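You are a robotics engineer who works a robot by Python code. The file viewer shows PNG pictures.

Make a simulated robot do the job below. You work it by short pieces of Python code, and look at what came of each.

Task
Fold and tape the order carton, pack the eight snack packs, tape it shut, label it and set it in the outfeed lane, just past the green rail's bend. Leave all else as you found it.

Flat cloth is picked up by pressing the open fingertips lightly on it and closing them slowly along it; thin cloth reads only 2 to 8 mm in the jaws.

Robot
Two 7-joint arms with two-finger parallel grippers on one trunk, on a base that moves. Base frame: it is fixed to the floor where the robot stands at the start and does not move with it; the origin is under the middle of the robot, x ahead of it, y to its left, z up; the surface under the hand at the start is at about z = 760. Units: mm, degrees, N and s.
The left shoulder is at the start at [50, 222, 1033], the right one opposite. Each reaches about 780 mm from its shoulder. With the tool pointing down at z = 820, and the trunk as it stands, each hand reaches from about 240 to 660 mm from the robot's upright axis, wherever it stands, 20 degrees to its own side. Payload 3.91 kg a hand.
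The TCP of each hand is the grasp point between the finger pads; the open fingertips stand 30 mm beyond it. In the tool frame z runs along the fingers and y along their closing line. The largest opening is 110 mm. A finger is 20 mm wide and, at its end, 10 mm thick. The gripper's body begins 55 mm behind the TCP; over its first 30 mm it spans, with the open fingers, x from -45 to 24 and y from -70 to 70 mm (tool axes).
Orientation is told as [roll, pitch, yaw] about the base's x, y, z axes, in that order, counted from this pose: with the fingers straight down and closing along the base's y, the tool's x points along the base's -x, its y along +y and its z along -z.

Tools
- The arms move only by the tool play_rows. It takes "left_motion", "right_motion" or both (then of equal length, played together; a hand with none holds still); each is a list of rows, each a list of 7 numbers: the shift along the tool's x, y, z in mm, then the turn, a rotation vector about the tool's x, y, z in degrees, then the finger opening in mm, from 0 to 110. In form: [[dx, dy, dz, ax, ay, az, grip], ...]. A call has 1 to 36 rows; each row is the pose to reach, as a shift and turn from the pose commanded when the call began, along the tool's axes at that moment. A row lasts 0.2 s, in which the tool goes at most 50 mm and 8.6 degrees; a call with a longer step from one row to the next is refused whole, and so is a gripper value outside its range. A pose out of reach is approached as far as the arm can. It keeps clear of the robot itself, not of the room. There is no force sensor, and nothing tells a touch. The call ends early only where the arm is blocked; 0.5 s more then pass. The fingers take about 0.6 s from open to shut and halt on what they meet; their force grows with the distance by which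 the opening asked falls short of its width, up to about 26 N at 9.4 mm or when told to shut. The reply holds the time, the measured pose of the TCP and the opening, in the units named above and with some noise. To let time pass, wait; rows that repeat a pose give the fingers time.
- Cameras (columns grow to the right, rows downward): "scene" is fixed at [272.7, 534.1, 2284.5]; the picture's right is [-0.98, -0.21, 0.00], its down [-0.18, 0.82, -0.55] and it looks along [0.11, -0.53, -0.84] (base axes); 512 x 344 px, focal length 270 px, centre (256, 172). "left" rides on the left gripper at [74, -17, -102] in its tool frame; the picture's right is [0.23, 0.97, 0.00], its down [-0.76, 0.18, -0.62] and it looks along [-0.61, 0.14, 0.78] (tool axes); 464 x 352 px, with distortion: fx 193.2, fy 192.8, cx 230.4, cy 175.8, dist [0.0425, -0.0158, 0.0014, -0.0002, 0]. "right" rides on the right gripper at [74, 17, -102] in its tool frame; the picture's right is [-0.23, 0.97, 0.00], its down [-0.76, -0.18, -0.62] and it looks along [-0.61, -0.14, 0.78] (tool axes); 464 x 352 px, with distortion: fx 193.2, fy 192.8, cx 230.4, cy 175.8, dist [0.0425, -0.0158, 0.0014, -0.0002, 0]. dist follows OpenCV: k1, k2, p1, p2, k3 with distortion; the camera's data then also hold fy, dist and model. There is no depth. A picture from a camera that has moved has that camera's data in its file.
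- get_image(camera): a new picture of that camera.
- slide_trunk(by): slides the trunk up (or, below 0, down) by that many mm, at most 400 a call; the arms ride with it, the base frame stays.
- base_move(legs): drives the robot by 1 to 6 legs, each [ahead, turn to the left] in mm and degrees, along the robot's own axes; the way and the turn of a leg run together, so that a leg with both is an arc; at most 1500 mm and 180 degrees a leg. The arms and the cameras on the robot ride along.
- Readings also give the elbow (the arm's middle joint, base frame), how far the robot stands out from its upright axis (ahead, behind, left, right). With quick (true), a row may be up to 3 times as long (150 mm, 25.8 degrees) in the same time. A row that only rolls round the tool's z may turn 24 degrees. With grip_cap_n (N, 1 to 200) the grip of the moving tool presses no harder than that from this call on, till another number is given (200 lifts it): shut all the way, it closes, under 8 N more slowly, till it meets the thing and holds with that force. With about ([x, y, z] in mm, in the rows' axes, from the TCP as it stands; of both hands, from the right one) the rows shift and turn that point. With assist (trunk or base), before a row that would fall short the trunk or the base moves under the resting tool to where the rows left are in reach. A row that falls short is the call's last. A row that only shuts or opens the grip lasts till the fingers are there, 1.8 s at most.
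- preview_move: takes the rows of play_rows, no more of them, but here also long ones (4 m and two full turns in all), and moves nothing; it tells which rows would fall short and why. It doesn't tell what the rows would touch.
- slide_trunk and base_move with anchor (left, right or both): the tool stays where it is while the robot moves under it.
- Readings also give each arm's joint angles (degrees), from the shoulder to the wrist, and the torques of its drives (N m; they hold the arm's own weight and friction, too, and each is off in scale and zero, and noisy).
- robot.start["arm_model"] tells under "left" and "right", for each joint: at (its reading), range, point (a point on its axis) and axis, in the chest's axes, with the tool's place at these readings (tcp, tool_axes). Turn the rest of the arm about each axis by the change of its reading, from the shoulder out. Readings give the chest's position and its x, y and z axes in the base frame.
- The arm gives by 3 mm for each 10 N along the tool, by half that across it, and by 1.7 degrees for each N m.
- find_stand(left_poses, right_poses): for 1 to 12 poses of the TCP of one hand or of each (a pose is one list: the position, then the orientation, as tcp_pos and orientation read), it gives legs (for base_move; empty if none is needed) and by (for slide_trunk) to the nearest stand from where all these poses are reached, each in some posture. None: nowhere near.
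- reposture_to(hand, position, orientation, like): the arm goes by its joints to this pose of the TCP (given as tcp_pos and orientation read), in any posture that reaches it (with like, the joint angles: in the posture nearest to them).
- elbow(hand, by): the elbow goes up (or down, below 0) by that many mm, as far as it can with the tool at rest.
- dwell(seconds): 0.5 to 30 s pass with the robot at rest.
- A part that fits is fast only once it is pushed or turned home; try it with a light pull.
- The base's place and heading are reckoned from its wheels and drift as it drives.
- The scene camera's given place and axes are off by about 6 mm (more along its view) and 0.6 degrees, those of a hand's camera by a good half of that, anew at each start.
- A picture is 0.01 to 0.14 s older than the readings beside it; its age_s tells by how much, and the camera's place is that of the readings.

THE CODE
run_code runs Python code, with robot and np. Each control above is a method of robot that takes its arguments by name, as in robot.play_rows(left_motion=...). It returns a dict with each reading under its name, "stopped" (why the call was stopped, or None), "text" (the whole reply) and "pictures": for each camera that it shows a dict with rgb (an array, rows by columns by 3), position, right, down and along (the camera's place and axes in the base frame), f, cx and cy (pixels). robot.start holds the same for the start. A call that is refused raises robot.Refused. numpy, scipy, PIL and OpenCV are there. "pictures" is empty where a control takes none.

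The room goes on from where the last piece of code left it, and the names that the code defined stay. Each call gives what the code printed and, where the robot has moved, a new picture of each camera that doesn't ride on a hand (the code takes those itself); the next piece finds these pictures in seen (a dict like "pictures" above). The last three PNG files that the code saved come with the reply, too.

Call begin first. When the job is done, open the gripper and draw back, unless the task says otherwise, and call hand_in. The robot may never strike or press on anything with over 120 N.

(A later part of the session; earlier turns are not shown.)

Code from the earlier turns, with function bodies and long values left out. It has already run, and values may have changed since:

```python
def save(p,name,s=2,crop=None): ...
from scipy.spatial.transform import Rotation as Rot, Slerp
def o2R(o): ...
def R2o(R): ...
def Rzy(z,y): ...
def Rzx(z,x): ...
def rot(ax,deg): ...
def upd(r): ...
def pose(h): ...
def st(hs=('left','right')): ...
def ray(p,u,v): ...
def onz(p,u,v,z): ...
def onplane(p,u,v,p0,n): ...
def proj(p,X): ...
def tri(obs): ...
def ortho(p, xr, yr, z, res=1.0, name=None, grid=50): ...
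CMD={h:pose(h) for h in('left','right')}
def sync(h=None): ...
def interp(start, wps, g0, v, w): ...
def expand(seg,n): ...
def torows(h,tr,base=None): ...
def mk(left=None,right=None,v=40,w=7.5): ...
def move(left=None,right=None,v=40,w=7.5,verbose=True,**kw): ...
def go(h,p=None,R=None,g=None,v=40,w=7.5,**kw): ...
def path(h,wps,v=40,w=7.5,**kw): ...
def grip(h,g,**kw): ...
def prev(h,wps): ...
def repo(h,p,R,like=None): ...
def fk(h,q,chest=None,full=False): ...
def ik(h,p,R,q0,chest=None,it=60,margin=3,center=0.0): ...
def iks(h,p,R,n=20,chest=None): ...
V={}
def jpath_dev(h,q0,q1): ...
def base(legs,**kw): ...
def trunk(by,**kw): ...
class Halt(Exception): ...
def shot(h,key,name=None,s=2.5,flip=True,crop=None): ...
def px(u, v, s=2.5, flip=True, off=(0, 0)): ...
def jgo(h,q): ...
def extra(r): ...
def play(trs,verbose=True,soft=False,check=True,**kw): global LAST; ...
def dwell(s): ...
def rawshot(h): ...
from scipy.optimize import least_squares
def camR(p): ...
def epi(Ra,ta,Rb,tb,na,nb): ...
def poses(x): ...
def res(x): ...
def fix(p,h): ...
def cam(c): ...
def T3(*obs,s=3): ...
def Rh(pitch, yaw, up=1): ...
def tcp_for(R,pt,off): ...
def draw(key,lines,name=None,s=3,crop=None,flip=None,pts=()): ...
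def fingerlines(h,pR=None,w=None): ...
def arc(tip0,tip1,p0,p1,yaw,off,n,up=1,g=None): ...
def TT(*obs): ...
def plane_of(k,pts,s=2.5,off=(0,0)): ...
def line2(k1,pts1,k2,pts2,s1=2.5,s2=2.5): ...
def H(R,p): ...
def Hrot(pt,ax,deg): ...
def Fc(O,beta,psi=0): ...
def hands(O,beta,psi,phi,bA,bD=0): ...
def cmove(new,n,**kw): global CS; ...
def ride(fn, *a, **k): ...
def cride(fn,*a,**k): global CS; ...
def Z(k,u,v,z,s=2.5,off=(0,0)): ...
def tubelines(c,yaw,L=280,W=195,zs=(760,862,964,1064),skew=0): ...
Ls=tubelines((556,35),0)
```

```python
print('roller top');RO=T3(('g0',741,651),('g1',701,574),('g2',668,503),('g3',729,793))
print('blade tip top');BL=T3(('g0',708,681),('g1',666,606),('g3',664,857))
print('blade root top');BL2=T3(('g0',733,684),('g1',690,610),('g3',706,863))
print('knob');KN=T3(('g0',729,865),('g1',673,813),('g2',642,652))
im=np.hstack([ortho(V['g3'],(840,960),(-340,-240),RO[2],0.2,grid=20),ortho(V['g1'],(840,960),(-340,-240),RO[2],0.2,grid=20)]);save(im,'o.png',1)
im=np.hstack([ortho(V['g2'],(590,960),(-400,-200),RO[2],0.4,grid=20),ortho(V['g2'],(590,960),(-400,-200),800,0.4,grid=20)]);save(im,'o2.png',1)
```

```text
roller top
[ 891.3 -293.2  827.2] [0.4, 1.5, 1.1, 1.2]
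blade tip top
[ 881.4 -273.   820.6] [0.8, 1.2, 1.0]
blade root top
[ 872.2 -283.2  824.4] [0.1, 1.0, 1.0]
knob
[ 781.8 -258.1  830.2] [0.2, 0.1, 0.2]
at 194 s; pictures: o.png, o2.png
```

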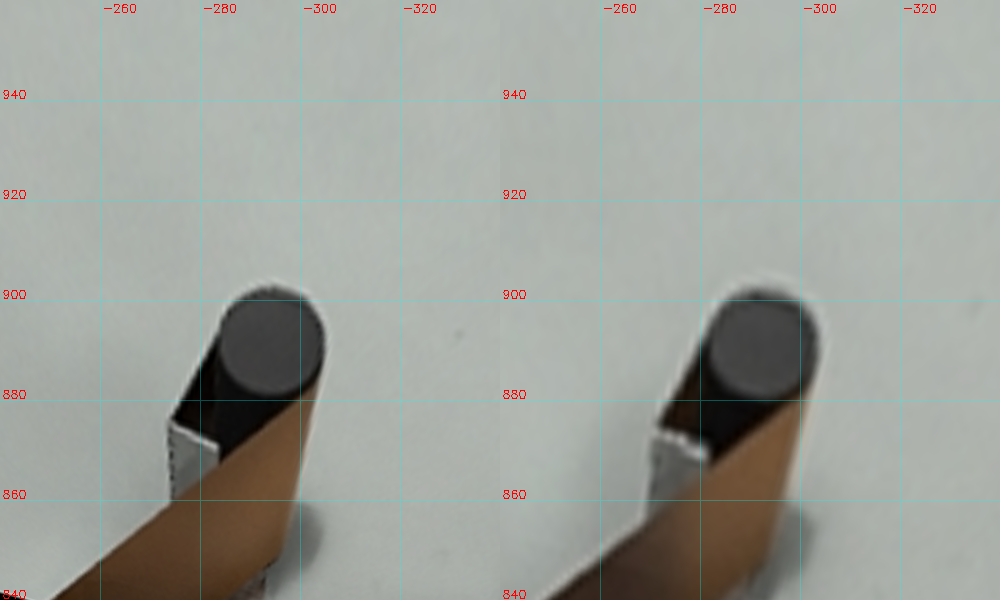

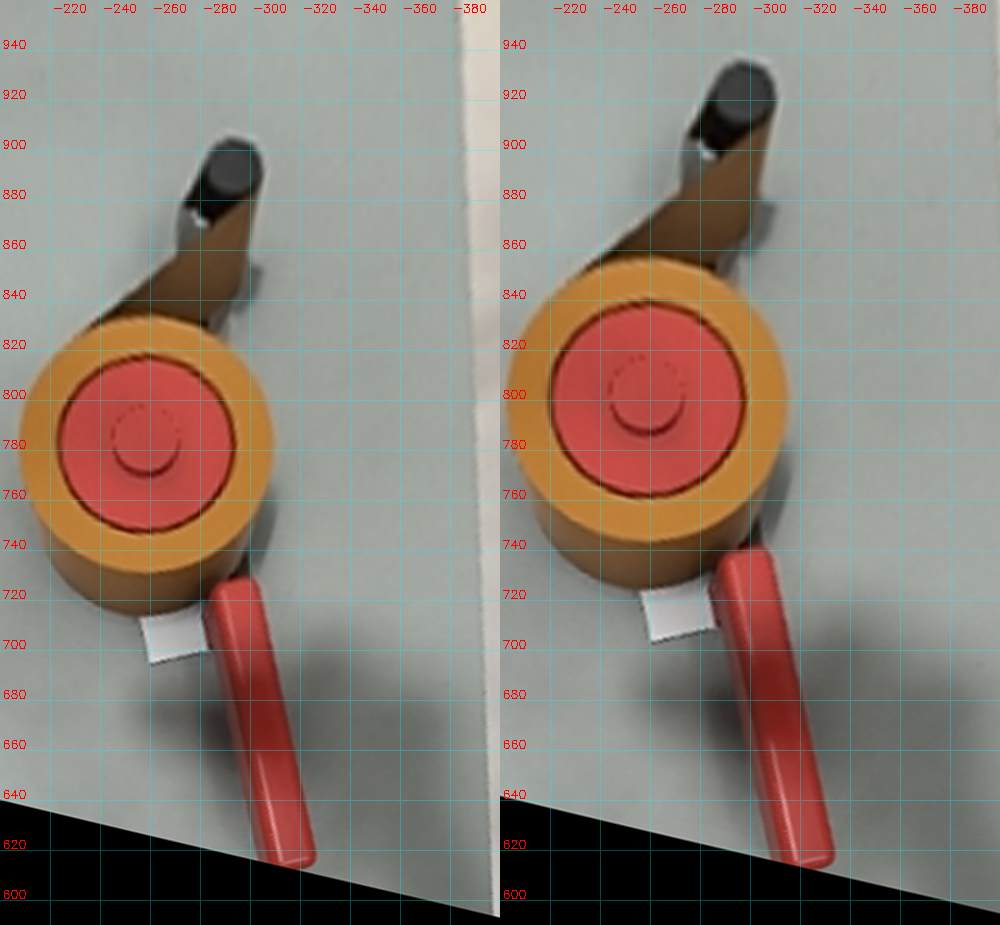

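```python
def Rdown(yaw): return o2R([0,0,yaw])
def tubehands(O,psi,phi,sL=230,sR=115,zL=75,zR=75,gl=0,gr=0):
    # O: AD corner at crease height; psi: heading of A (0 = +y); phi: inner angle
    O=np.array(O,float);a=rot([0,0,1],psi)@[0,1,0];d=rot([0,0,1],psi+phi)@[0,1,0]
    return (O+a*sL+[0,0,zL],Rdown(psi-90),gl),(O+d*sR+[0,0,zR],Rdown(psi+phi+90),gr)
TS=np.array([648,-113,966,1.6,80])
l,r=tubehands(TS[:3],*TS[3:],gl=70,gr=60)
move(left=[(l[0]+[4,0,90],l[1],70),(l[0]+[4,0,0],l[1],70)],right=[(r[0]+[0,0,90],r[1],60),r],v=30)
move(left=[(l[0],None,30),(None,None,0),(None,None,0)],right=[(None,None,30),(None,None,0),(None,None,0)])
def tmove(new,n,**kw):
    global TS
    new=np.array(new,float);L=[];Rr=[]
    for t in np.arange(1,n+1)/n:
        c=TS+(new-TS)*t;l,r=tubehands(c[:3],*c[3:]);L.append(l);Rr.append(r)
    play({'left':L,'right':Rr},**kw);TS=new
tmove([650,-113,981,0,90],4)
tmove([650,-113,981,0,122],8)
dwell(2)
tmove([660,-165,981,0,92],8)
tmove([660,-165,967,0,92],3)
move(left=[(None,None,20),(None,None,50)],right=[(None,None,30),(None,None,70)])
move(left=[(CMD['left'][0]+[0,0,90],None,None),([560,200,1190],Rdown(-90),110)],right=[(CMD['right'][0]+[0,0,90],None,None),([520,-190,1190],Rdown(90),110)])
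shot('left','e0',s=2.5);shot('right','e1',s=2.5)
```

```text
left at [ 646.   117.6 1039.6] o [  0.    0.4 -88.2] w 69.9 err [ 0.4  0.7 -1.4] 0.4deg q [ 96  21 -96  67  96 -89 -42]
right at [ 536.4  -95.4 1039.8] o [  0.    0.  171.5] w 59.9 err [ 2.2  0.8 -1.2] 0.1deg q [ 100   30  -99   99   98  -85 -104]
left at [ 643.4  117.  1040.1] o [ -0.1   0.4 -87.7] w 3.2 err [ 1.8  0.1 -0.9] 0.8deg q [ 96  21 -96  68  96 -89 -41]
right at [ 536.3  -95.6 1039.7] o [  0.1  -0.1 171.3] w 3.3 err [ 2.1  0.6 -1.3] 0.3deg q [ 100   30  -99   99   98  -85 -103]
left at [ 650.4  116.3 1054.9] o [ -0.3   0.3 -89.1] w 3.2 err [ 0.4 -0.7 -1.1] 1.0deg q [ 96  20 -95  65  96 -90 -44]
right at [ 534.9 -113.6 1055.1] o [  0.    0.3 179.5] w 3.3 err [-0.1 -0.6 -0.9] 0.6deg q [ 102   33 -100  101   99  -85 -113]
left at [ 650.2  116.3 1054.6] o [ -0.4   0.3 -89.1] w 3.2 err [ 0.2 -0.7 -1.4] 1.0deg q [ 96  20 -95  65  96 -90 -44]
right at [ 552.6 -175.  1055.2] o [  -0.1    0.1 -148.7] w 3.3 err [ 0.1 -1.1 -0.8] 0.7deg q [ 100   41  -98   99   97  -87 -155]
left at [ 660.7   66.5 1053.9] o [ -0.1   0.3 -89.4] w 3.2 err [ 0.7  1.5 -2.1] 0.7deg q [ 95  10 -94  55  96 -91 -44]
right at [ 545.6 -168.5 1054.9] o [   0.3   -0.1 -177.8] w 3.3 err [ 0.5  0.5 -1.1] 0.4deg q [ 102   41 -100  101   98  -86 -124]
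left at [ 660.5   66.2 1040.6] o [ -0.2   0.5 -89.3] w 3.2 err [ 0.5  1.2 -1.4] 0.9deg q [ 94  10 -94  55  95 -89 -44]
right at [ 544.9 -169.6 1040.7] o [   0.3   -0.1 -177.8] w 3.3 err [-0.2 -0.6 -1.3] 0.4deg q [ 100   41 -100  101   96  -85 -124]
left at [ 660.9   65.8 1040.7] o [ -0.1   0.4 -89.9] w 50.1 err [ 0.9  0.8 -1.3] 0.4deg q [ 93  10 -94  55  95 -89 -45]
right at [ 545.4 -169.2 1040.8] o [   0.     0.  -177.8] w 70.2 err [ 0.3 -0.2 -1.2] 0.2deg q [ 100   41 -100  101   97  -85 -124]
left at [ 560.7  199.3 1189.6] o [  0.1   0.3 -89.9] w 110.1 err [ 0.7 -0.7 -0.4] 0.3deg q [ 109   41  -87   90  105 -106  -39]
right at [ 519.5 -190.5 1190.1] o [ 0.1  0.1 89.9] w 109.9 err [-0.5 -0.5  0.1] 0.2deg q [ 121   44 -100  100  114  -98  -34]
at 211 s; pictures: scene, e0.png, e1.png
```

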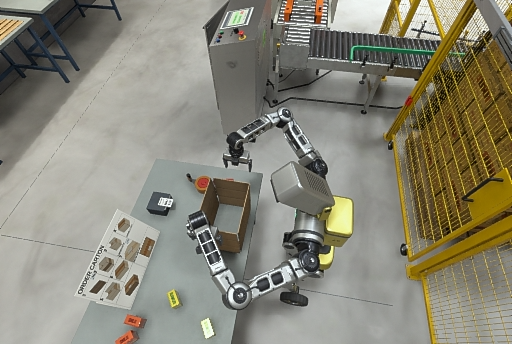

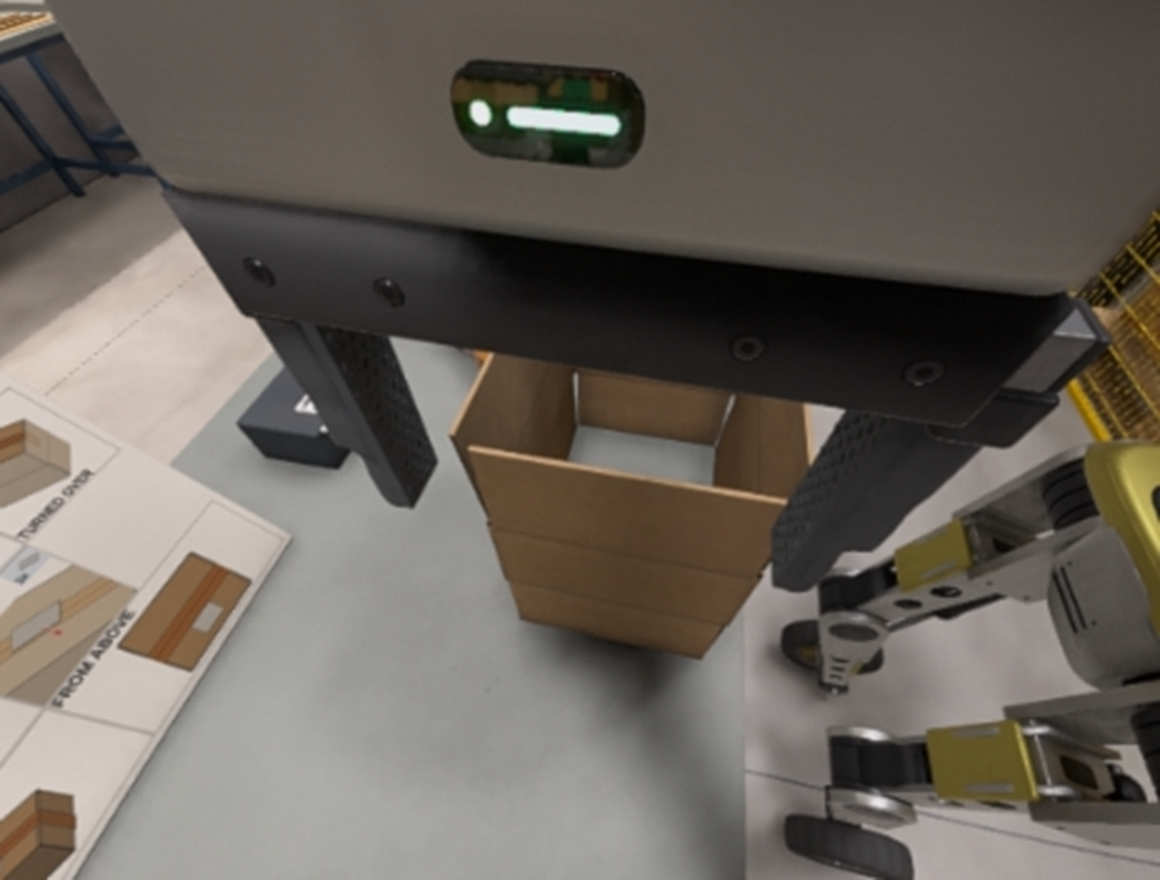

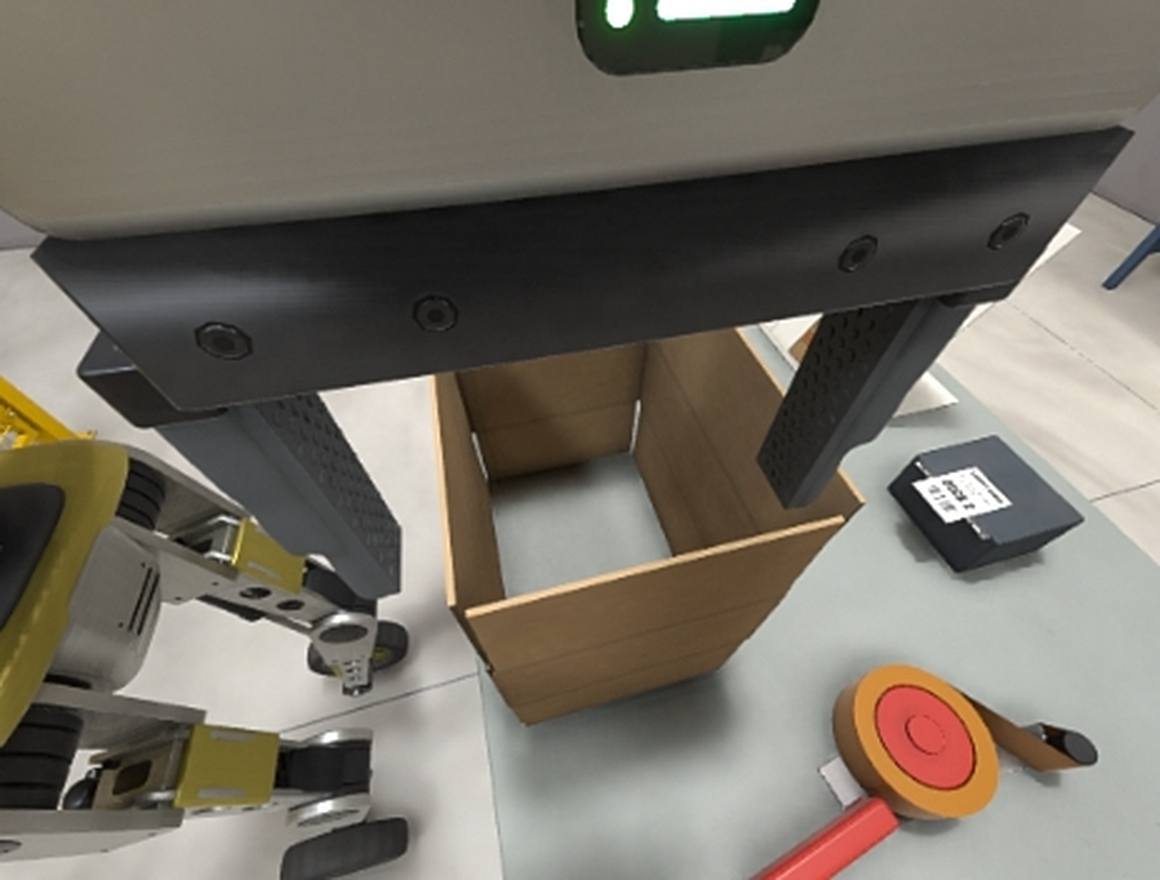

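```python
print('foot',Z('e0',520,619,760),Z('e0',701,657,760),Z('e1',526,724,760),Z('e1',718,668,760),Z('e1',633,454,760),Z('e1',488,482,760))
for z in(1064,):print('top',Z('e0',470,448,z),Z('e0',783,502,z),Z('e0',452,432,z),Z('e1',467,613,z),Z('e1',842,519,z),Z('e1',862,500,z),Z('e1',451,605,z))
Ls=tubelines((561,-27),0,282,198,(760,860,964,1064))
draw('e0',Ls,'e0.png',5,(160,120,360,300));draw('e1',Ls,'e1.png',5,(160,110,370,300));
```

```text
foot [655.3 118.5 760. ] [461.2 111.1 760. ] [ 464.1 -171.3  760. ] [ 659. -167.  760.] [655.2 109.8 760. ] [458.4 109.5 760. ]
top [ 653.9  116.9 1064. ] [ 471.9  112.1 1064. ] [ 669.4  107.7 1064. ] [ 465.  -172.7 1064. ] [ 656.6 -168.  1064. ] [ 672.9 -160.2 1064. ] [ 458.1 -167.3 1064. ]
at 211 s; pictures: e0.png, e1.png
```

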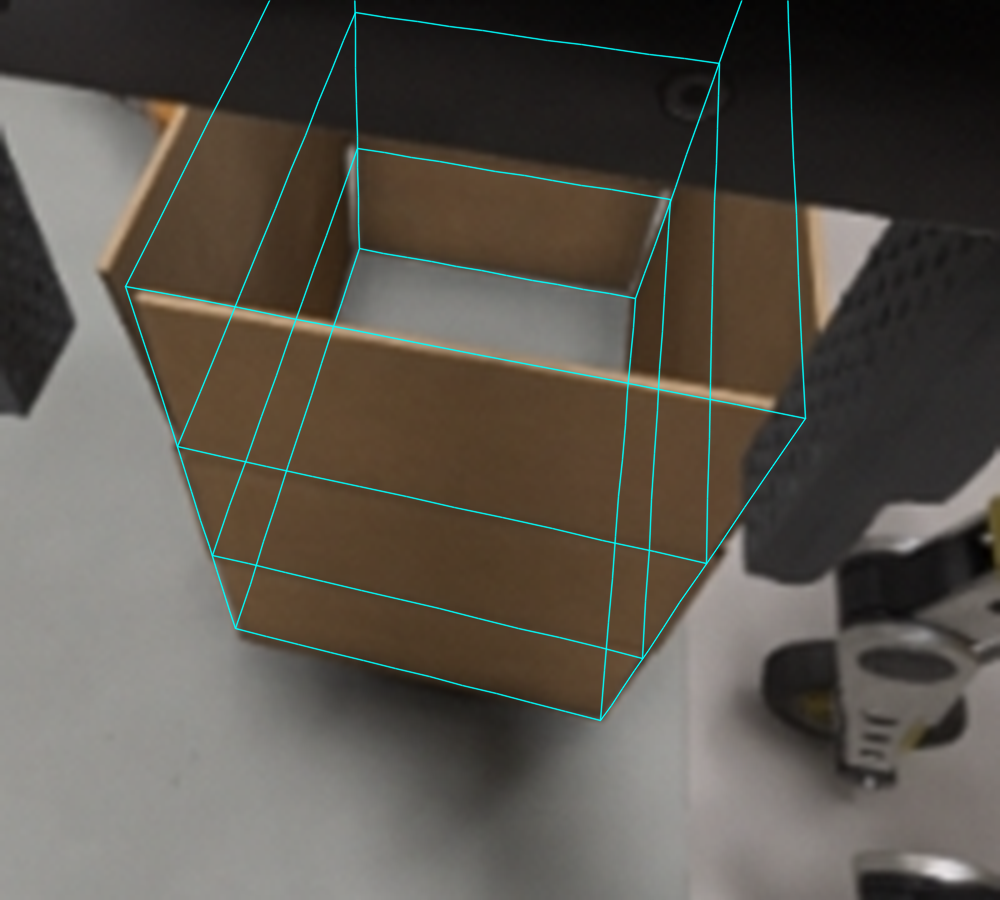

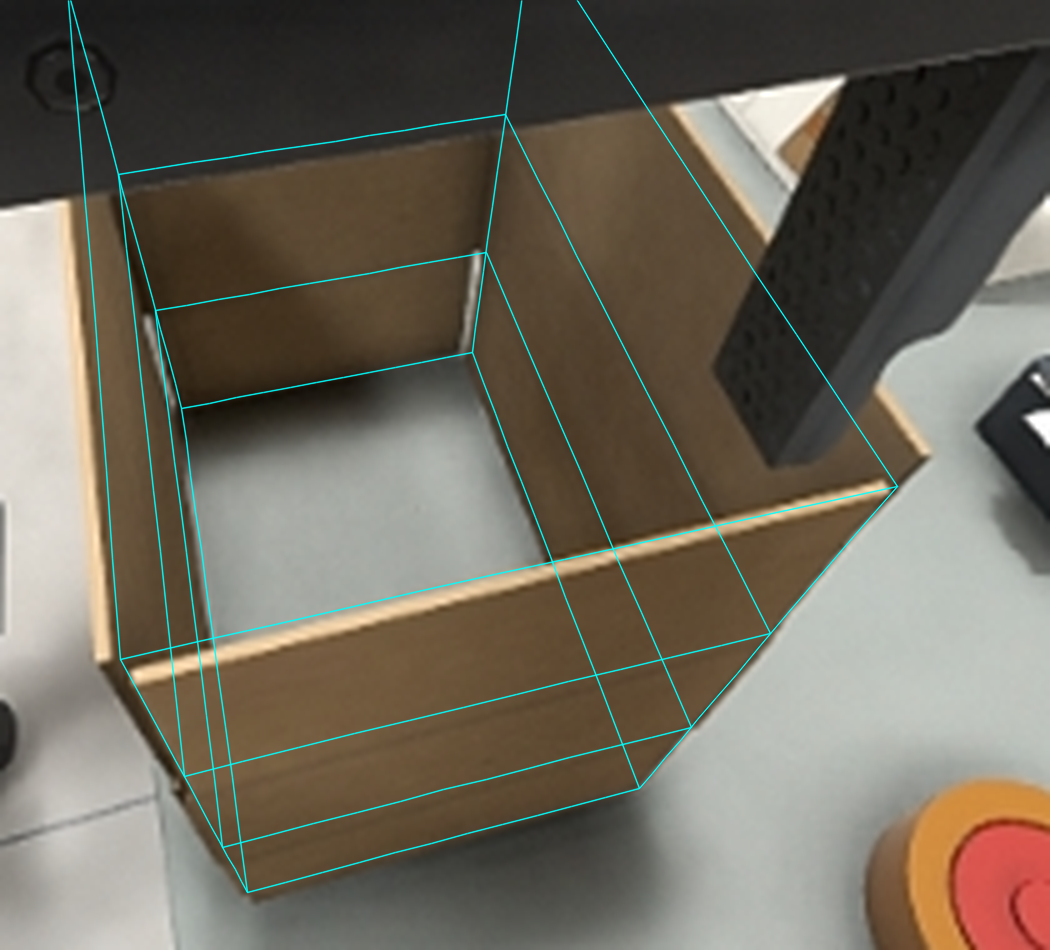

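```python
CC=np.array([559.5,-28.]);CY=1.0;ZC=964
LH,WH=140.5,98.5   # hinge half distances
def cframe(c=None,yaw=None):
    c=CC if c is None else c;R=rot([0,0,1],CY if yaw is None else yaw);return np.array([c[0],c[1],0.]),R[:,0],R[:,1]
UP=np.array([0,0,1.])
def flap_push(hinge,inw,alpha,R,r=65,gap=0,g=0):
    # fingertip block of closed hand touches outer face of a flap at angle alpha from upright
    a=np.radians(alpha);d=inw*np.sin(a)+UP*np.cos(a);n=-inw*np.cos(a)+UP*np.sin(a)
    cs=[R@np.array([sx*10,sy*(10+g/2),29]) for sx in(1,-1) for sy in(1,-1)]
    low=min(c@n for c in cs)
    return hinge+d*r+n*(1.5+gap-low)-(R@[0,0,29]-n*((R@[0,0,29])@n))
def Rtilt(inw,tau):
    t=np.radians(tau);return Rzx(inw*np.sin(t)-UP*np.cos(t),-inw)
c,ex,ey=cframe()
hL=c+ey*LH+UP*ZC;hR=c-ey*LH+UP*ZC
RLt=Rtilt(-ey,15);RRt=Rtilt(ey,15)
move(left=[(flap_push(hL,-ey,0,RLt,170,25),RLt,0),(flap_push(hL,-ey,0,RLt,70,15),RLt,0)],right=[(flap_push(hR,ey,0,RRt,170,25),RRt,0),(flap_push(hR,ey,0,RRt,70,15),RRt,0)])
al=np.arange(0,91,7.5)
play({'left':[(flap_push(hL,-ey,a,RLt,68),RLt,0) for a in al],'right':[(flap_push(hR,ey,a,RRt,68),RRt,0) for a in al]})
shot('left','e0',s=2);shot('right','e1',s=2)
```

```text
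left at [ 556.8  145.4 1061.6] o [ -0.1 -14.7 -89. ] w 0.0 err [ 0.3 -0.7 -0.4] 0.3deg q [ 93  45 -89  99 101 -81 -35]
right at [ 561.6 -200.6 1060.7] o [  0.1 -14.9  91.1] w 0.0 err [-0.9  1.5 -1.3] 0.2deg q [ 104   50 -103   96  109  -76  -48]
left at [558.5  53.1 998.6] o [  0.2 -14.8 -88.9] w 0.0 err [0.4 1.1 2.5] 0.3deg q [ 86  30 -92  94  92 -73 -26]
right at [ 561.  -107.6  997.5] o [ -0.1 -14.8  91.1] w 0.0 err [0.1 0.4 1.4] 0.2deg q [  96   36 -106   96  103  -65  -36]
at 216 s; pictures: scene, e0.png, e1.png
```

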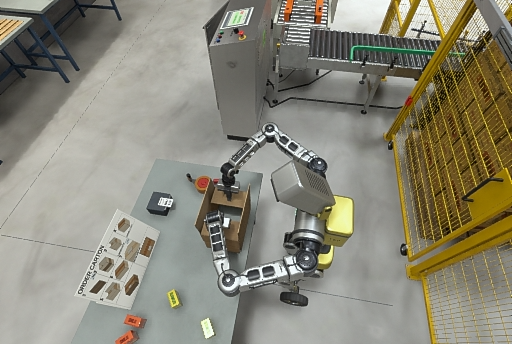

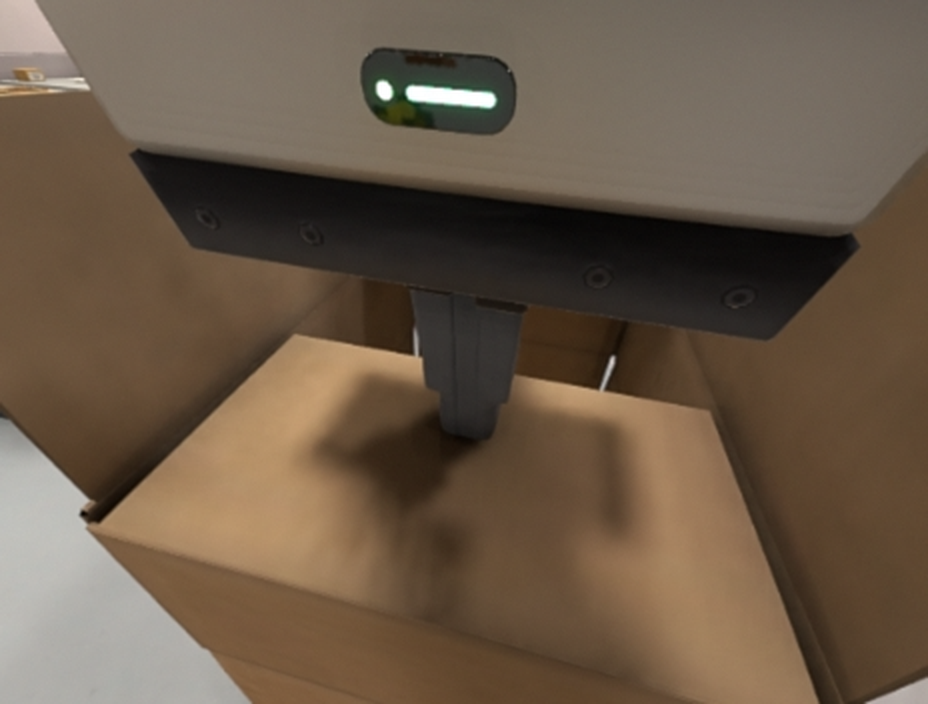

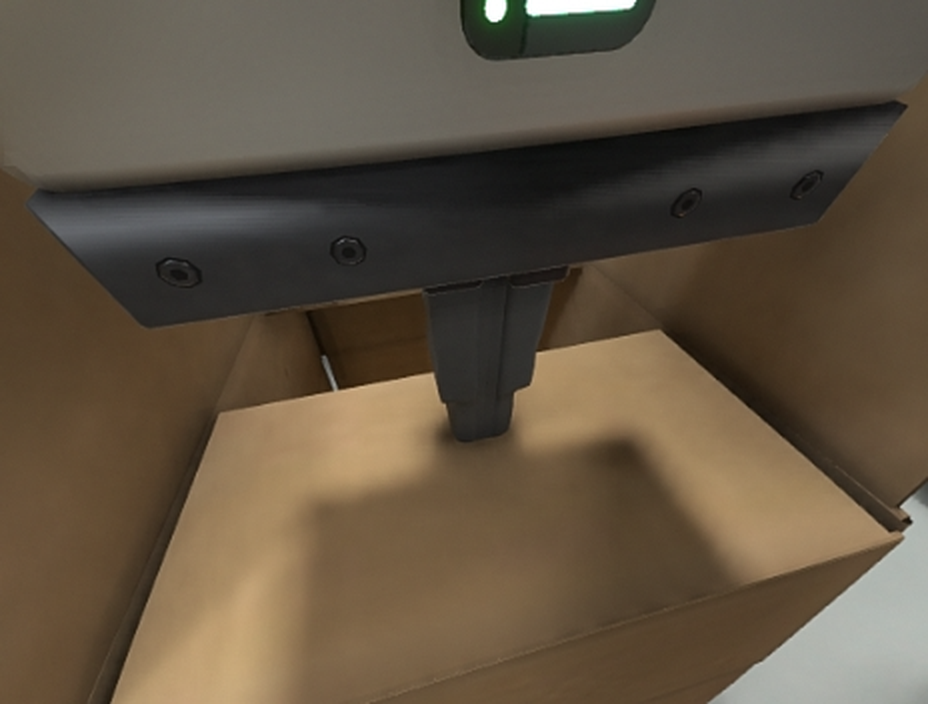

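```python
al=[95,100,105,110,114,118,118,118,118,118,118,110,100,90,80,70]
play({'left':[(flap_push(hL,-ey,a,RLt,70),RLt,0) for a in al],'right':[(flap_push(hR,ey,a,RRt,70),RRt,0) for a in al]})
move(left=[([560,170,1130],Rdown(-90),0)],right=[([555,-215,1130],Rdown(90),0)])
shot('left','e0',s=2.5);shot('right','e1',s=2.5)
```

```text
left at [ 557.6   55.6 1018.7] o [ -0.1 -14.8 -88.9] w 0.0 err [-0.5  0.6  0.5] 0.2deg q [ 87  30 -90  94  94 -76 -26]
right at [ 562.5 -110.4 1016.8] o [  0.  -14.9  91.1] w 0.0 err [ 1.6  0.6 -1.4] 0.1deg q [  98   37 -104   96  104  -68  -36]
left at [ 559.3  169.6 1130.8] o [ -0.1   0.1 -89.8] w 0.0 err [-0.7 -0.4  0.8] 0.2deg q [101  39 -88  94  99 -99 -34]
right at [ 554.6 -215.1 1129.8] o [ 0.  -0.1 90.2] w 0.0 err [-0.4 -0.1 -0.2] 0.2deg q [ 112   46 -103   97  106  -92  -41]
at 222 s; pictures: scene, e0.png, e1.png
```

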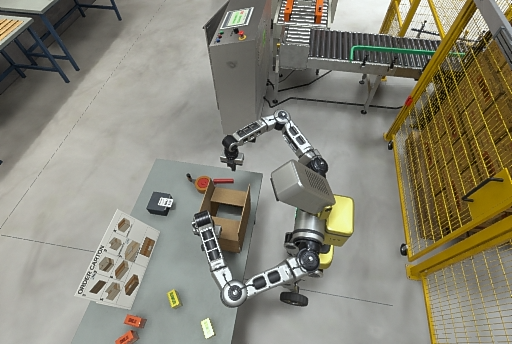

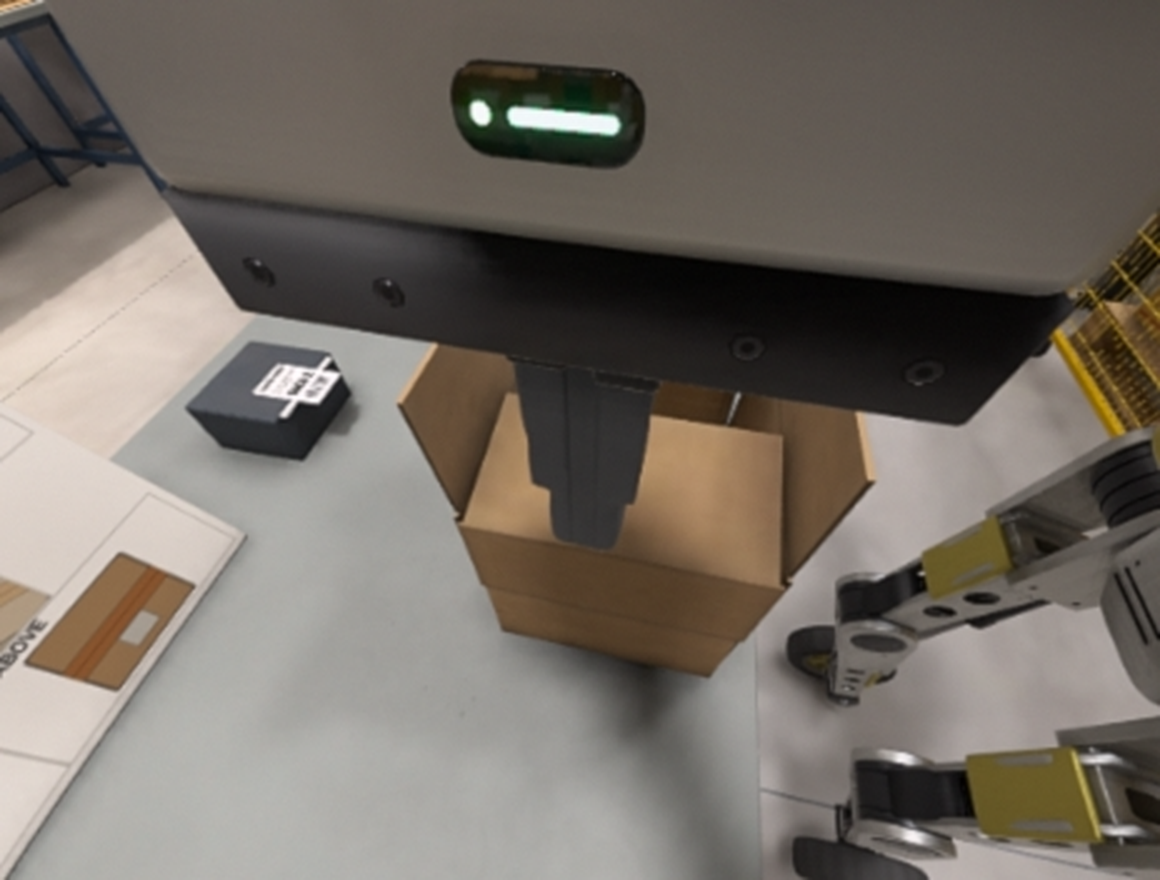

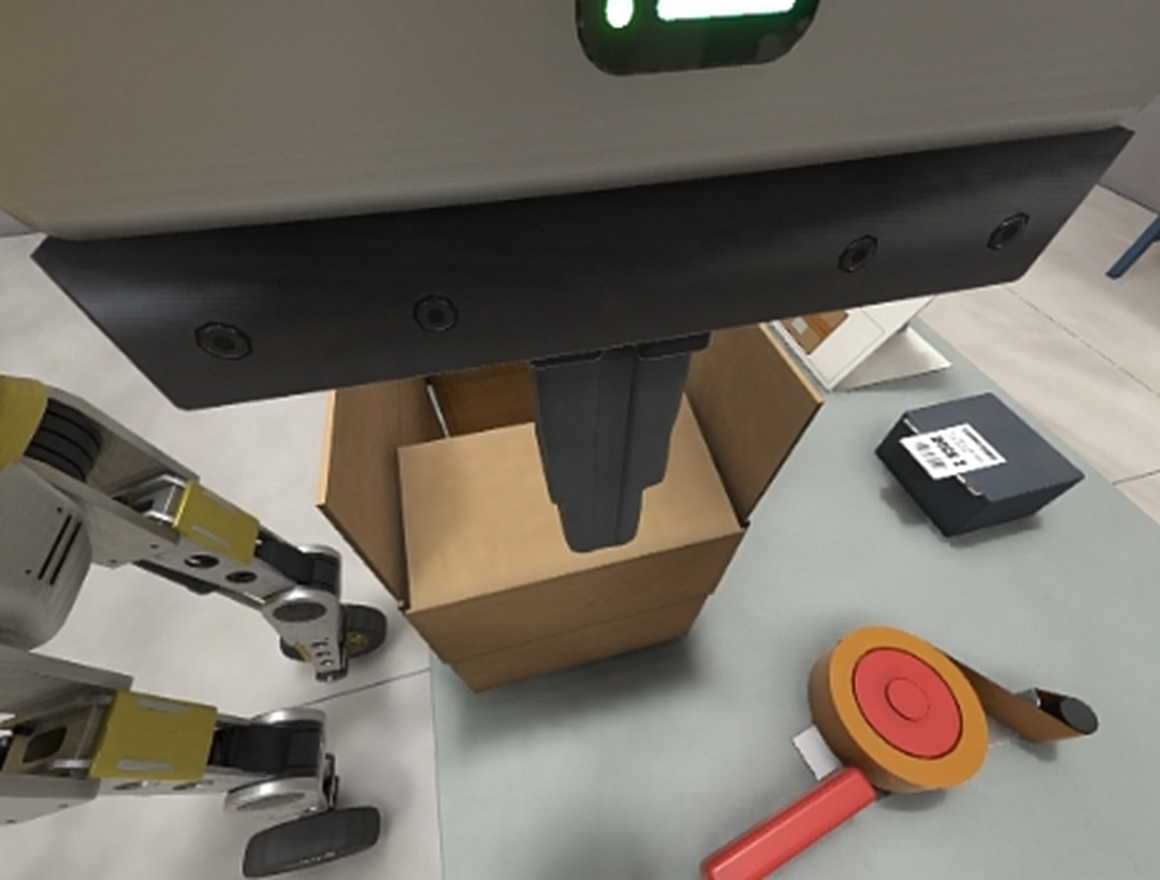

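```python
print('minor tips',onplane(V['e0'],*px(783,435),c-ex*96,ex),onplane(V['e0'],*px(507,394),c+ex*96,ex),onplane(V['e1'],*px(398,447),c-ex*96,ex))
print('hinge corners',Z('e0',462,524,964),Z('e0',783,587,964),Z('e1',408,613,964),Z('e1',744,529,964))
ZM=967
hA=c+ex*WH+UP*ZM+ey*18;hC=c-ex*WH+UP*ZM-ey*18
RLt=Rtilt(-ey,38);RRt=Rtilt(ey,38)
move(left=[(flap_push(hA,-ex,0,RLt,150,30),RLt,0),(flap_push(hA,-ex,0,RLt,78,25),RLt,0)],right=[(flap_push(hC,ex,0,RRt,150,25),RRt,0),(flap_push(hC,ex,0,RRt,78,20),RRt,0)])
al=list(np.arange(-7,86,6.5))
play({'left':[(flap_push(hA,-ex,a,RLt,74),RLt,0) for a in al],'right':[(flap_push(hC,ex,a,RRt,74),RRt,0) for a in al]})
shot('left','e0',s=2);shot('right','e1',s=2)
```

```text
minor tips [462.8   8.5 981.2] [654.6  23.9 990.6] [464.5 -84.3 998.6]
hinge corners [656.  115.9 964. ] [459.4 110.4 964. ] [ 460.9 -172.5  964. ] [ 659.  -166.1  964. ]
left at [ 693.4   10.9 1067.1] o [  0.1 -37.4 -89. ] w 0.0 err [-0.5  0.7 -0.8] 0.6deg q [ 84  12 -76  47 108 -74 -59]
right at [ 430.2  -66.3 1067.6] o [  0.  -38.1  91. ] w 0.0 err [ 0.1 -0.2 -0.3] 0.1deg q [ 96  54 -99 129 104 -48 -23]
NOTE: ['stopped in row 9 (right hand): the arm was blocked; the commanded pose is now the measured one']
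STOPPED: stopped in row 9 (right hand): the arm was blocked; the commanded pose is now the measured one
left at [ 652.7   28.4 1060.5] o [  4.6 -36.3 -87.9] w 0.0 err [68.  20.1 54.3] 5.6deg q [ 83  26 -79  73 103 -66 -44]
right at [ 468.7  -67.3 1062.3] o [  4.  -36.8  91.1] w 0.0 err [-65.6  -3.   56.1] 4.2deg q [ 96  50 -98 117 114 -54 -34]
Traceback (most recent call last):
  File "code55", line 9, in <module>
    play({'left':[(flap_push(hA,-ex,a,RLt,74),RLt,0) for a in al],'right':[(flap_push(hC,ex,a,RRt,74),RRt,0) for a in al]})
    ~~~~^^^^^^^^^^^^^^^^^^^^^^^^^^^^^^^^^^^^^^^^^^^^^^^^^^^^^^^^^^^^^^^^^^^^^^^^^^^^^^^^^^^^^^^^^^^^^^^^^^^^^^^^^^^^^^^^^^^
  File "code16", line 31, in play
    if not ok and not soft: raise Halt()
                            ^^^^^^^^^^^^
Halt
at 226 s; pictures: scene
```

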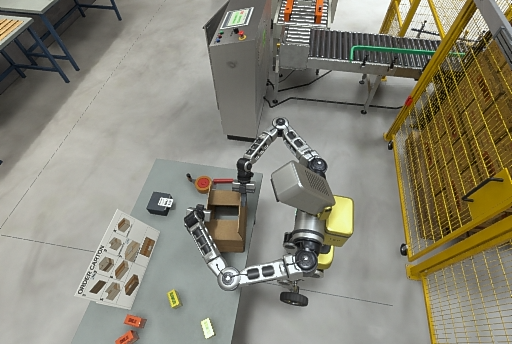

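```python
shot('left','e2',s=2)
move(left=[(CMD['left'][0]+[30,0,10],RLt,0),([640,90,1150],Rtilt(-ey,15),0),([560,170,1130],Rdown(-90),0)],right=[(CMD['right'][0]+[-30,0,10],RRt,0),([470,-130,1150],Rtilt(ey,15),0),([555,-215,1130],Rdown(90),0)],v=30)
shot('left','e0',s=2.5);shot('right','e1',s=2.5)
```

```text
left at [ 558.8  169.5 1131. ] o [ -0.8  -0.1 -90.3] w 0.0 err [-1.2 -0.5  1. ] 0.9deg q [ 102   39  -87   94  101 -100  -34]
right at [ 556.8 -214.3 1128.4] o [-0.5 -0.4 89.6] w 0.0 err [ 1.8  0.7 -1.6] 0.8deg q [ 113   45 -103   96  106  -91  -41]
at 229 s; pictures: scene, e2.png, e0.png, e1.png
```

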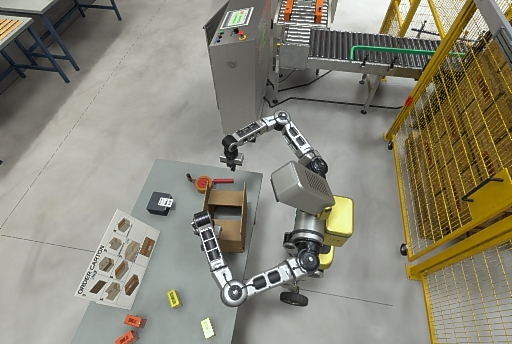

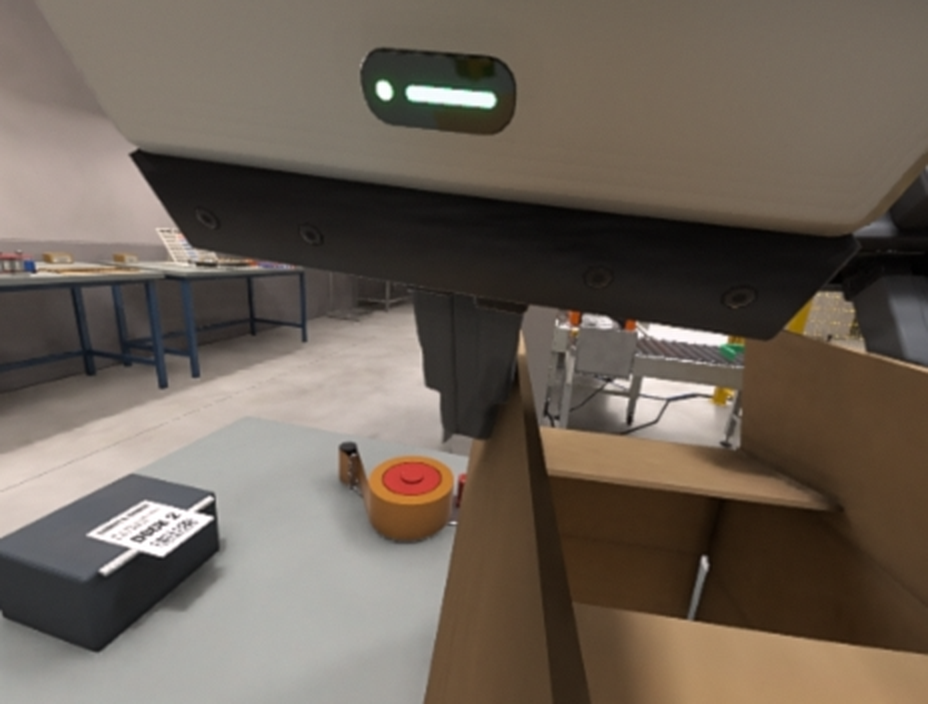

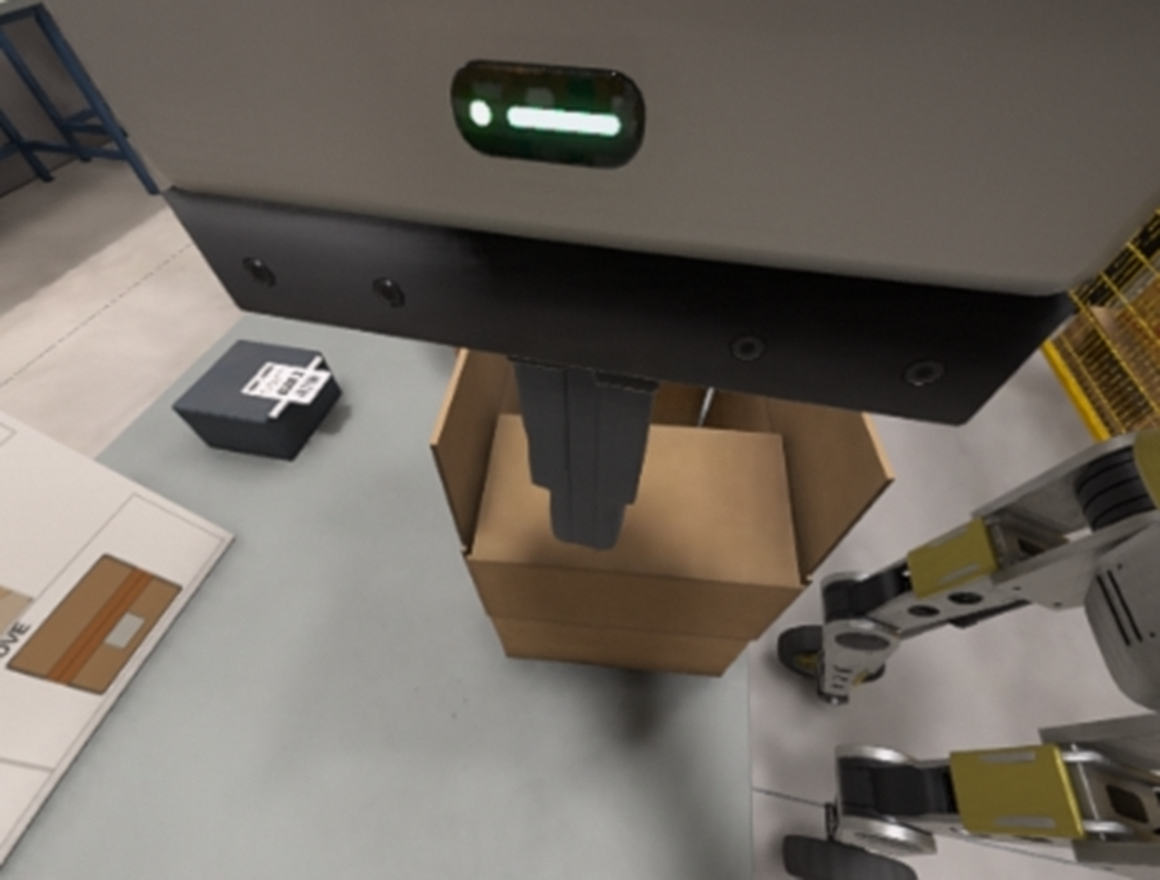

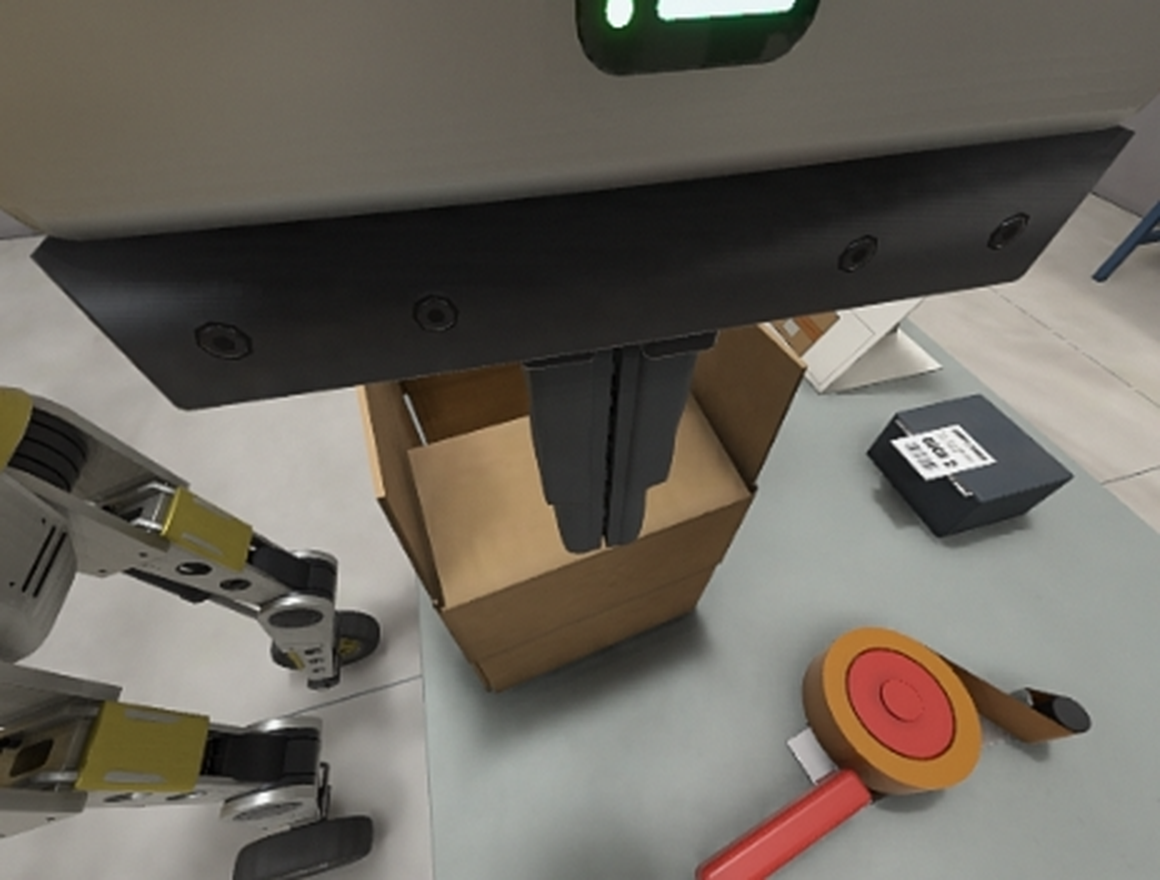

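```python
sync()
def cpts(P):
    # P: dict of params -> named points (inverted or upright carton; 'up' flaps on top)
    R=rot([0,0,1],P['yaw']);ex,ey=R[:,0],R[:,1];ex=ex+ey*np.tan(np.radians(P['skew']));c=np.array([P['cx'],P['cy'],0]);o={}
    L,W,F=P['L']/2,P['W']/2,P['F']
    for sx,nx in((1,'f'),(-1,'n')):
        for sy,ny in((1,'l'),(-1,'r')):
            k=nx+ny
            o['foot_'+k]=c+sx*(W-2)*ex+sy*L*ey+UP*P['z0']
            o['h_'+k]=c+sx*(W-2)*ex+sy*L*ey+UP*P['zc']
            o['low_'+k]=c+sx*W*ex+sy*L*ey+UP*(P['zc']-P['H'])
            a=np.radians(P['a'+ny]);o['min_'+k]=c+sx*(W-4)*ex+sy*(L-1.5-F*np.sin(a))*ey+UP*(P['zc']+F*np.cos(a))
            a=np.radians(P['a'+nx]);o['maj_'+k]=c+sx*(W-1.5-F*np.sin(a))*ex+sy*(L-3)*ey+UP*(P['zc']+2+F*np.cos(a))
            o['mh_'+k]=c+sx*(W-1.5)*ex+sy*(L-3)*ey+UP*(P['zc']+2)
    return o
def clines(P):
    o=cpts(P);ks=['fl','fr','nr','nl','fl'];L=[[o[n+k] for k in ks] for n in('foot_','h_','low_')]+[[o['foot_'+k],o['h_'+k]] for k in ks[:4]]
    L+=[([o['h_f'+s],o['min_f'+s],o['min_n'+s],o['h_n'+s]],(255,255,0)) for s in 'lr']
    L+=[([o['mh_'+s+'l'],o['maj_'+s+'l'],o['maj_'+s+'r'],o['mh_'+s+'r']],(0,255,0)) for s in 'fn']
    return L
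def cfit(P,free,obs,s=2.5):
    P=dict(P)
    def res(x):
        P.update(zip(free,x));o=cpts(P)
        return np.concatenate([proj(V[k],o[n])[0]-np.array(px(u,v,s,'dist' in V[k])) for k,n,u,v in obs])
    so=least_squares(res,[P[f] for f in free]);r=res(so.x);print({k:round(float(P[k]),1) for k in free},'res',np.round(np.abs(r).reshape(-1,2).max(1),1));return P
CP=dict(cx=560,cy=-28,yaw=8,skew=0,L=284,W=200,F=98,H=102,z0=760,zc=964,al=75,ar=75,af=0,an=0)
CP=cfit(CP,['cx','cy','yaw','skew','al','ar','af','an','L','W','zc','F'],[('e0','h_fl',470,558),('e0','h_nl',801,588),('e0','foot_fl',507,656),('e0','foot_nl',721,675),('e0','min_fl',500,415),('e0','min_nl',781,434),('e0','maj_fl',435,445),('e0','maj_nl',890,479),('e1','h_nr',444,610),('e1','h_fr',751,494),('e1','foot_nr',495,691),('e1','foot_fr',697,607),('e1','min_nr',408,449),('e1','maj_nr',381,498),('e1','maj_fr',804,366)])
draw('e0',clines(CP),'e0.png',4,(160,120,370,300));
```

```text
{'cx': 562.4, 'cy': -19.2, 'yaw': 8.8, 'skew': -0.4, 'al': 81.1, 'ar': 81.2, 'af': 1.5, 'an': 0.8, 'L': 281.2, 'W': 201.8, 'zc': 962.2, 'F': 104.0} res [0.5 0.7 0.9 0.3 0.8 2.  0.7 0.9 0.8 0.3 1.3 1.1 0.5 0.8 0.5]
at 229 s; pictures: e0.png
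```

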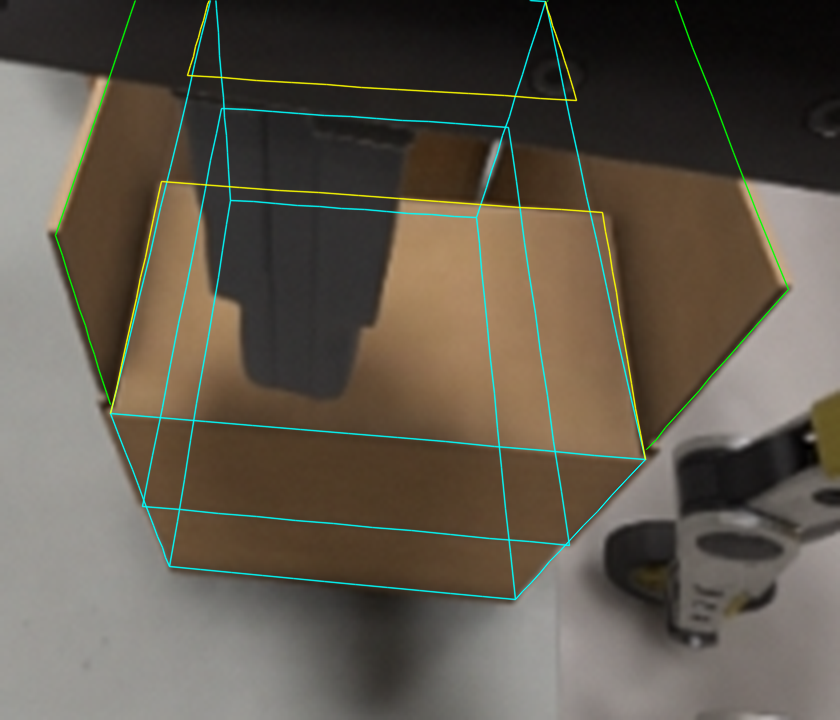

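```python
def dev(h):
    p,R=pose(h);return p-CMD[h][0],np.degrees(Rot.from_matrix(R@CMD[h][1].T).as_rotvec())
def guarded(trs,step=2,lim=5.5,alim=1.8,show=False,**kw):
    n=len(next(iter(trs.values())))
    for i in range(0,n,step):
        play({h:t[i:i+step] for h,t in trs.items()},False,**kw)
        d={h:dev(h) for h in trs}
        if show: print(i,{h:(d[h][0].round(1).tolist(),d[h][1].round(1).tolist()) for h in d})
        if any(np.linalg.norm(a)>lim or np.linalg.norm(b)>alim for a,b in d.values()):
            print('GUARD at row',min(n,i+step),'of',n,d);raise Halt()
    print('done',{h:(d[h][0].round(1).tolist(),d[h][1].round(1).tolist()) for h in d})
CC=np.array([562.4,-19.2]);CY=8.8;ZC=962.5;LH=139.5;WH=99
c,ex,ey=cframe();hL=c+ey*LH+UP*ZC;hR=c-ey*LH+UP*ZC
RLt=Rtilt(-ey,12);RRt=Rtilt(ey,12)
move(left=[(flap_push(hL,-ey,70,RLt,70,40),RLt,0),(flap_push(hL,-ey,75,RLt,70),RLt,0)],right=[(flap_push(hR,ey,70,RRt,70,40),RRt,0),(flap_push(hR,ey,75,RRt,70),RRt,0)],v=30)
al=[83,90,97,104,110,116,121,126,129,131]
guarded({'left':[(flap_push(hL,-ey,a,RLt,70),RLt,0) for a in al],'right':[(flap_push(hR,ey,a,RRt,70),RRt,0) for a in al]},show=True)
dwell(1.5);shot('left','e2',s=2)
al=[120,110,100,90,80,70]
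play({'left':[(flap_push(hL,-ey,a,RLt,70),RLt,0) for a in al],'right':[(flap_push(hR,ey,a,RRt,70),RRt,0) for a in al]},False)
move(left=[(c+ey*215+UP*1050,Rtilt(-ey,15),60)],right=[(c-ey*215+UP*1050,Rtilt(ey,15),60)])
shot('left','e0',s=2.5);shot('right','e1',s=2.5)
```

```text
left at [ 551.8   57.3 1009.8] o [ -0.2 -12.  -81.3] w 0.0 err [ 1.4 -1.  -1.1] 0.2deg q [ 88  30 -91  97  91 -77 -15]
right at [ 573.9  -97.3 1010.9] o [  0.2 -12.1  99. ] w 0.0 err [-0.5 -0.6 -0. ] 0.3deg q [  97   32 -104   90  105  -71  -45]
0 {'left': ([1.8, 0.6, 0.5], [-0.0, 0.2, -0.1]), 'right': ([-0.5, -0.8, 0.2], [0.1, 0.1, 0.2])}
2 {'left': ([0.4, 0.0, 0.1], [0.1, 0.2, -0.1]), 'right': ([-0.6, -1.1, 0.7], [-0.0, 0.1, 0.2])}
4 {'left': ([-0.2, -0.4, 1.3], [0.1, 0.0, -0.1]), 'right': ([0.5, -0.3, 2.0], [0.1, 0.2, 0.3])}
6 {'left': ([0.3, -1.1, 0.2], [-0.3, -0.0, -0.2]), 'right': ([0.1, 0.4, 0.3], [0.2, 0.1, 0.3])}
8 {'left': ([0.3, -1.3, 1.1], [-0.3, -0.0, -0.2]), 'right': ([-0.6, 1.3, 0.6], [0.3, 0.1, 0.4])}
done {'left': ([0.3, -1.3, 1.1], [-0.3, -0.0, -0.2]), 'right': ([-0.6, 1.3, 0.6], [0.3, 0.1, 0.4])}
left at [ 532.2  192.9 1049.1] o [  0.1 -15.  -81.3] w 59.8 err [ 2.7 -0.4 -0.9] 0.1deg q [ 88  56 -85 108  97 -80 -29]
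right at [ 594.8 -231.4 1049.8] o [  0.2 -14.9  99. ] w 60.0 err [-0.5  0.3 -0.2] 0.3deg q [ 100   48 -102   84  110  -80  -65]
at 241 s; pictures: scene, e2.png, e0.png, e1.png
```

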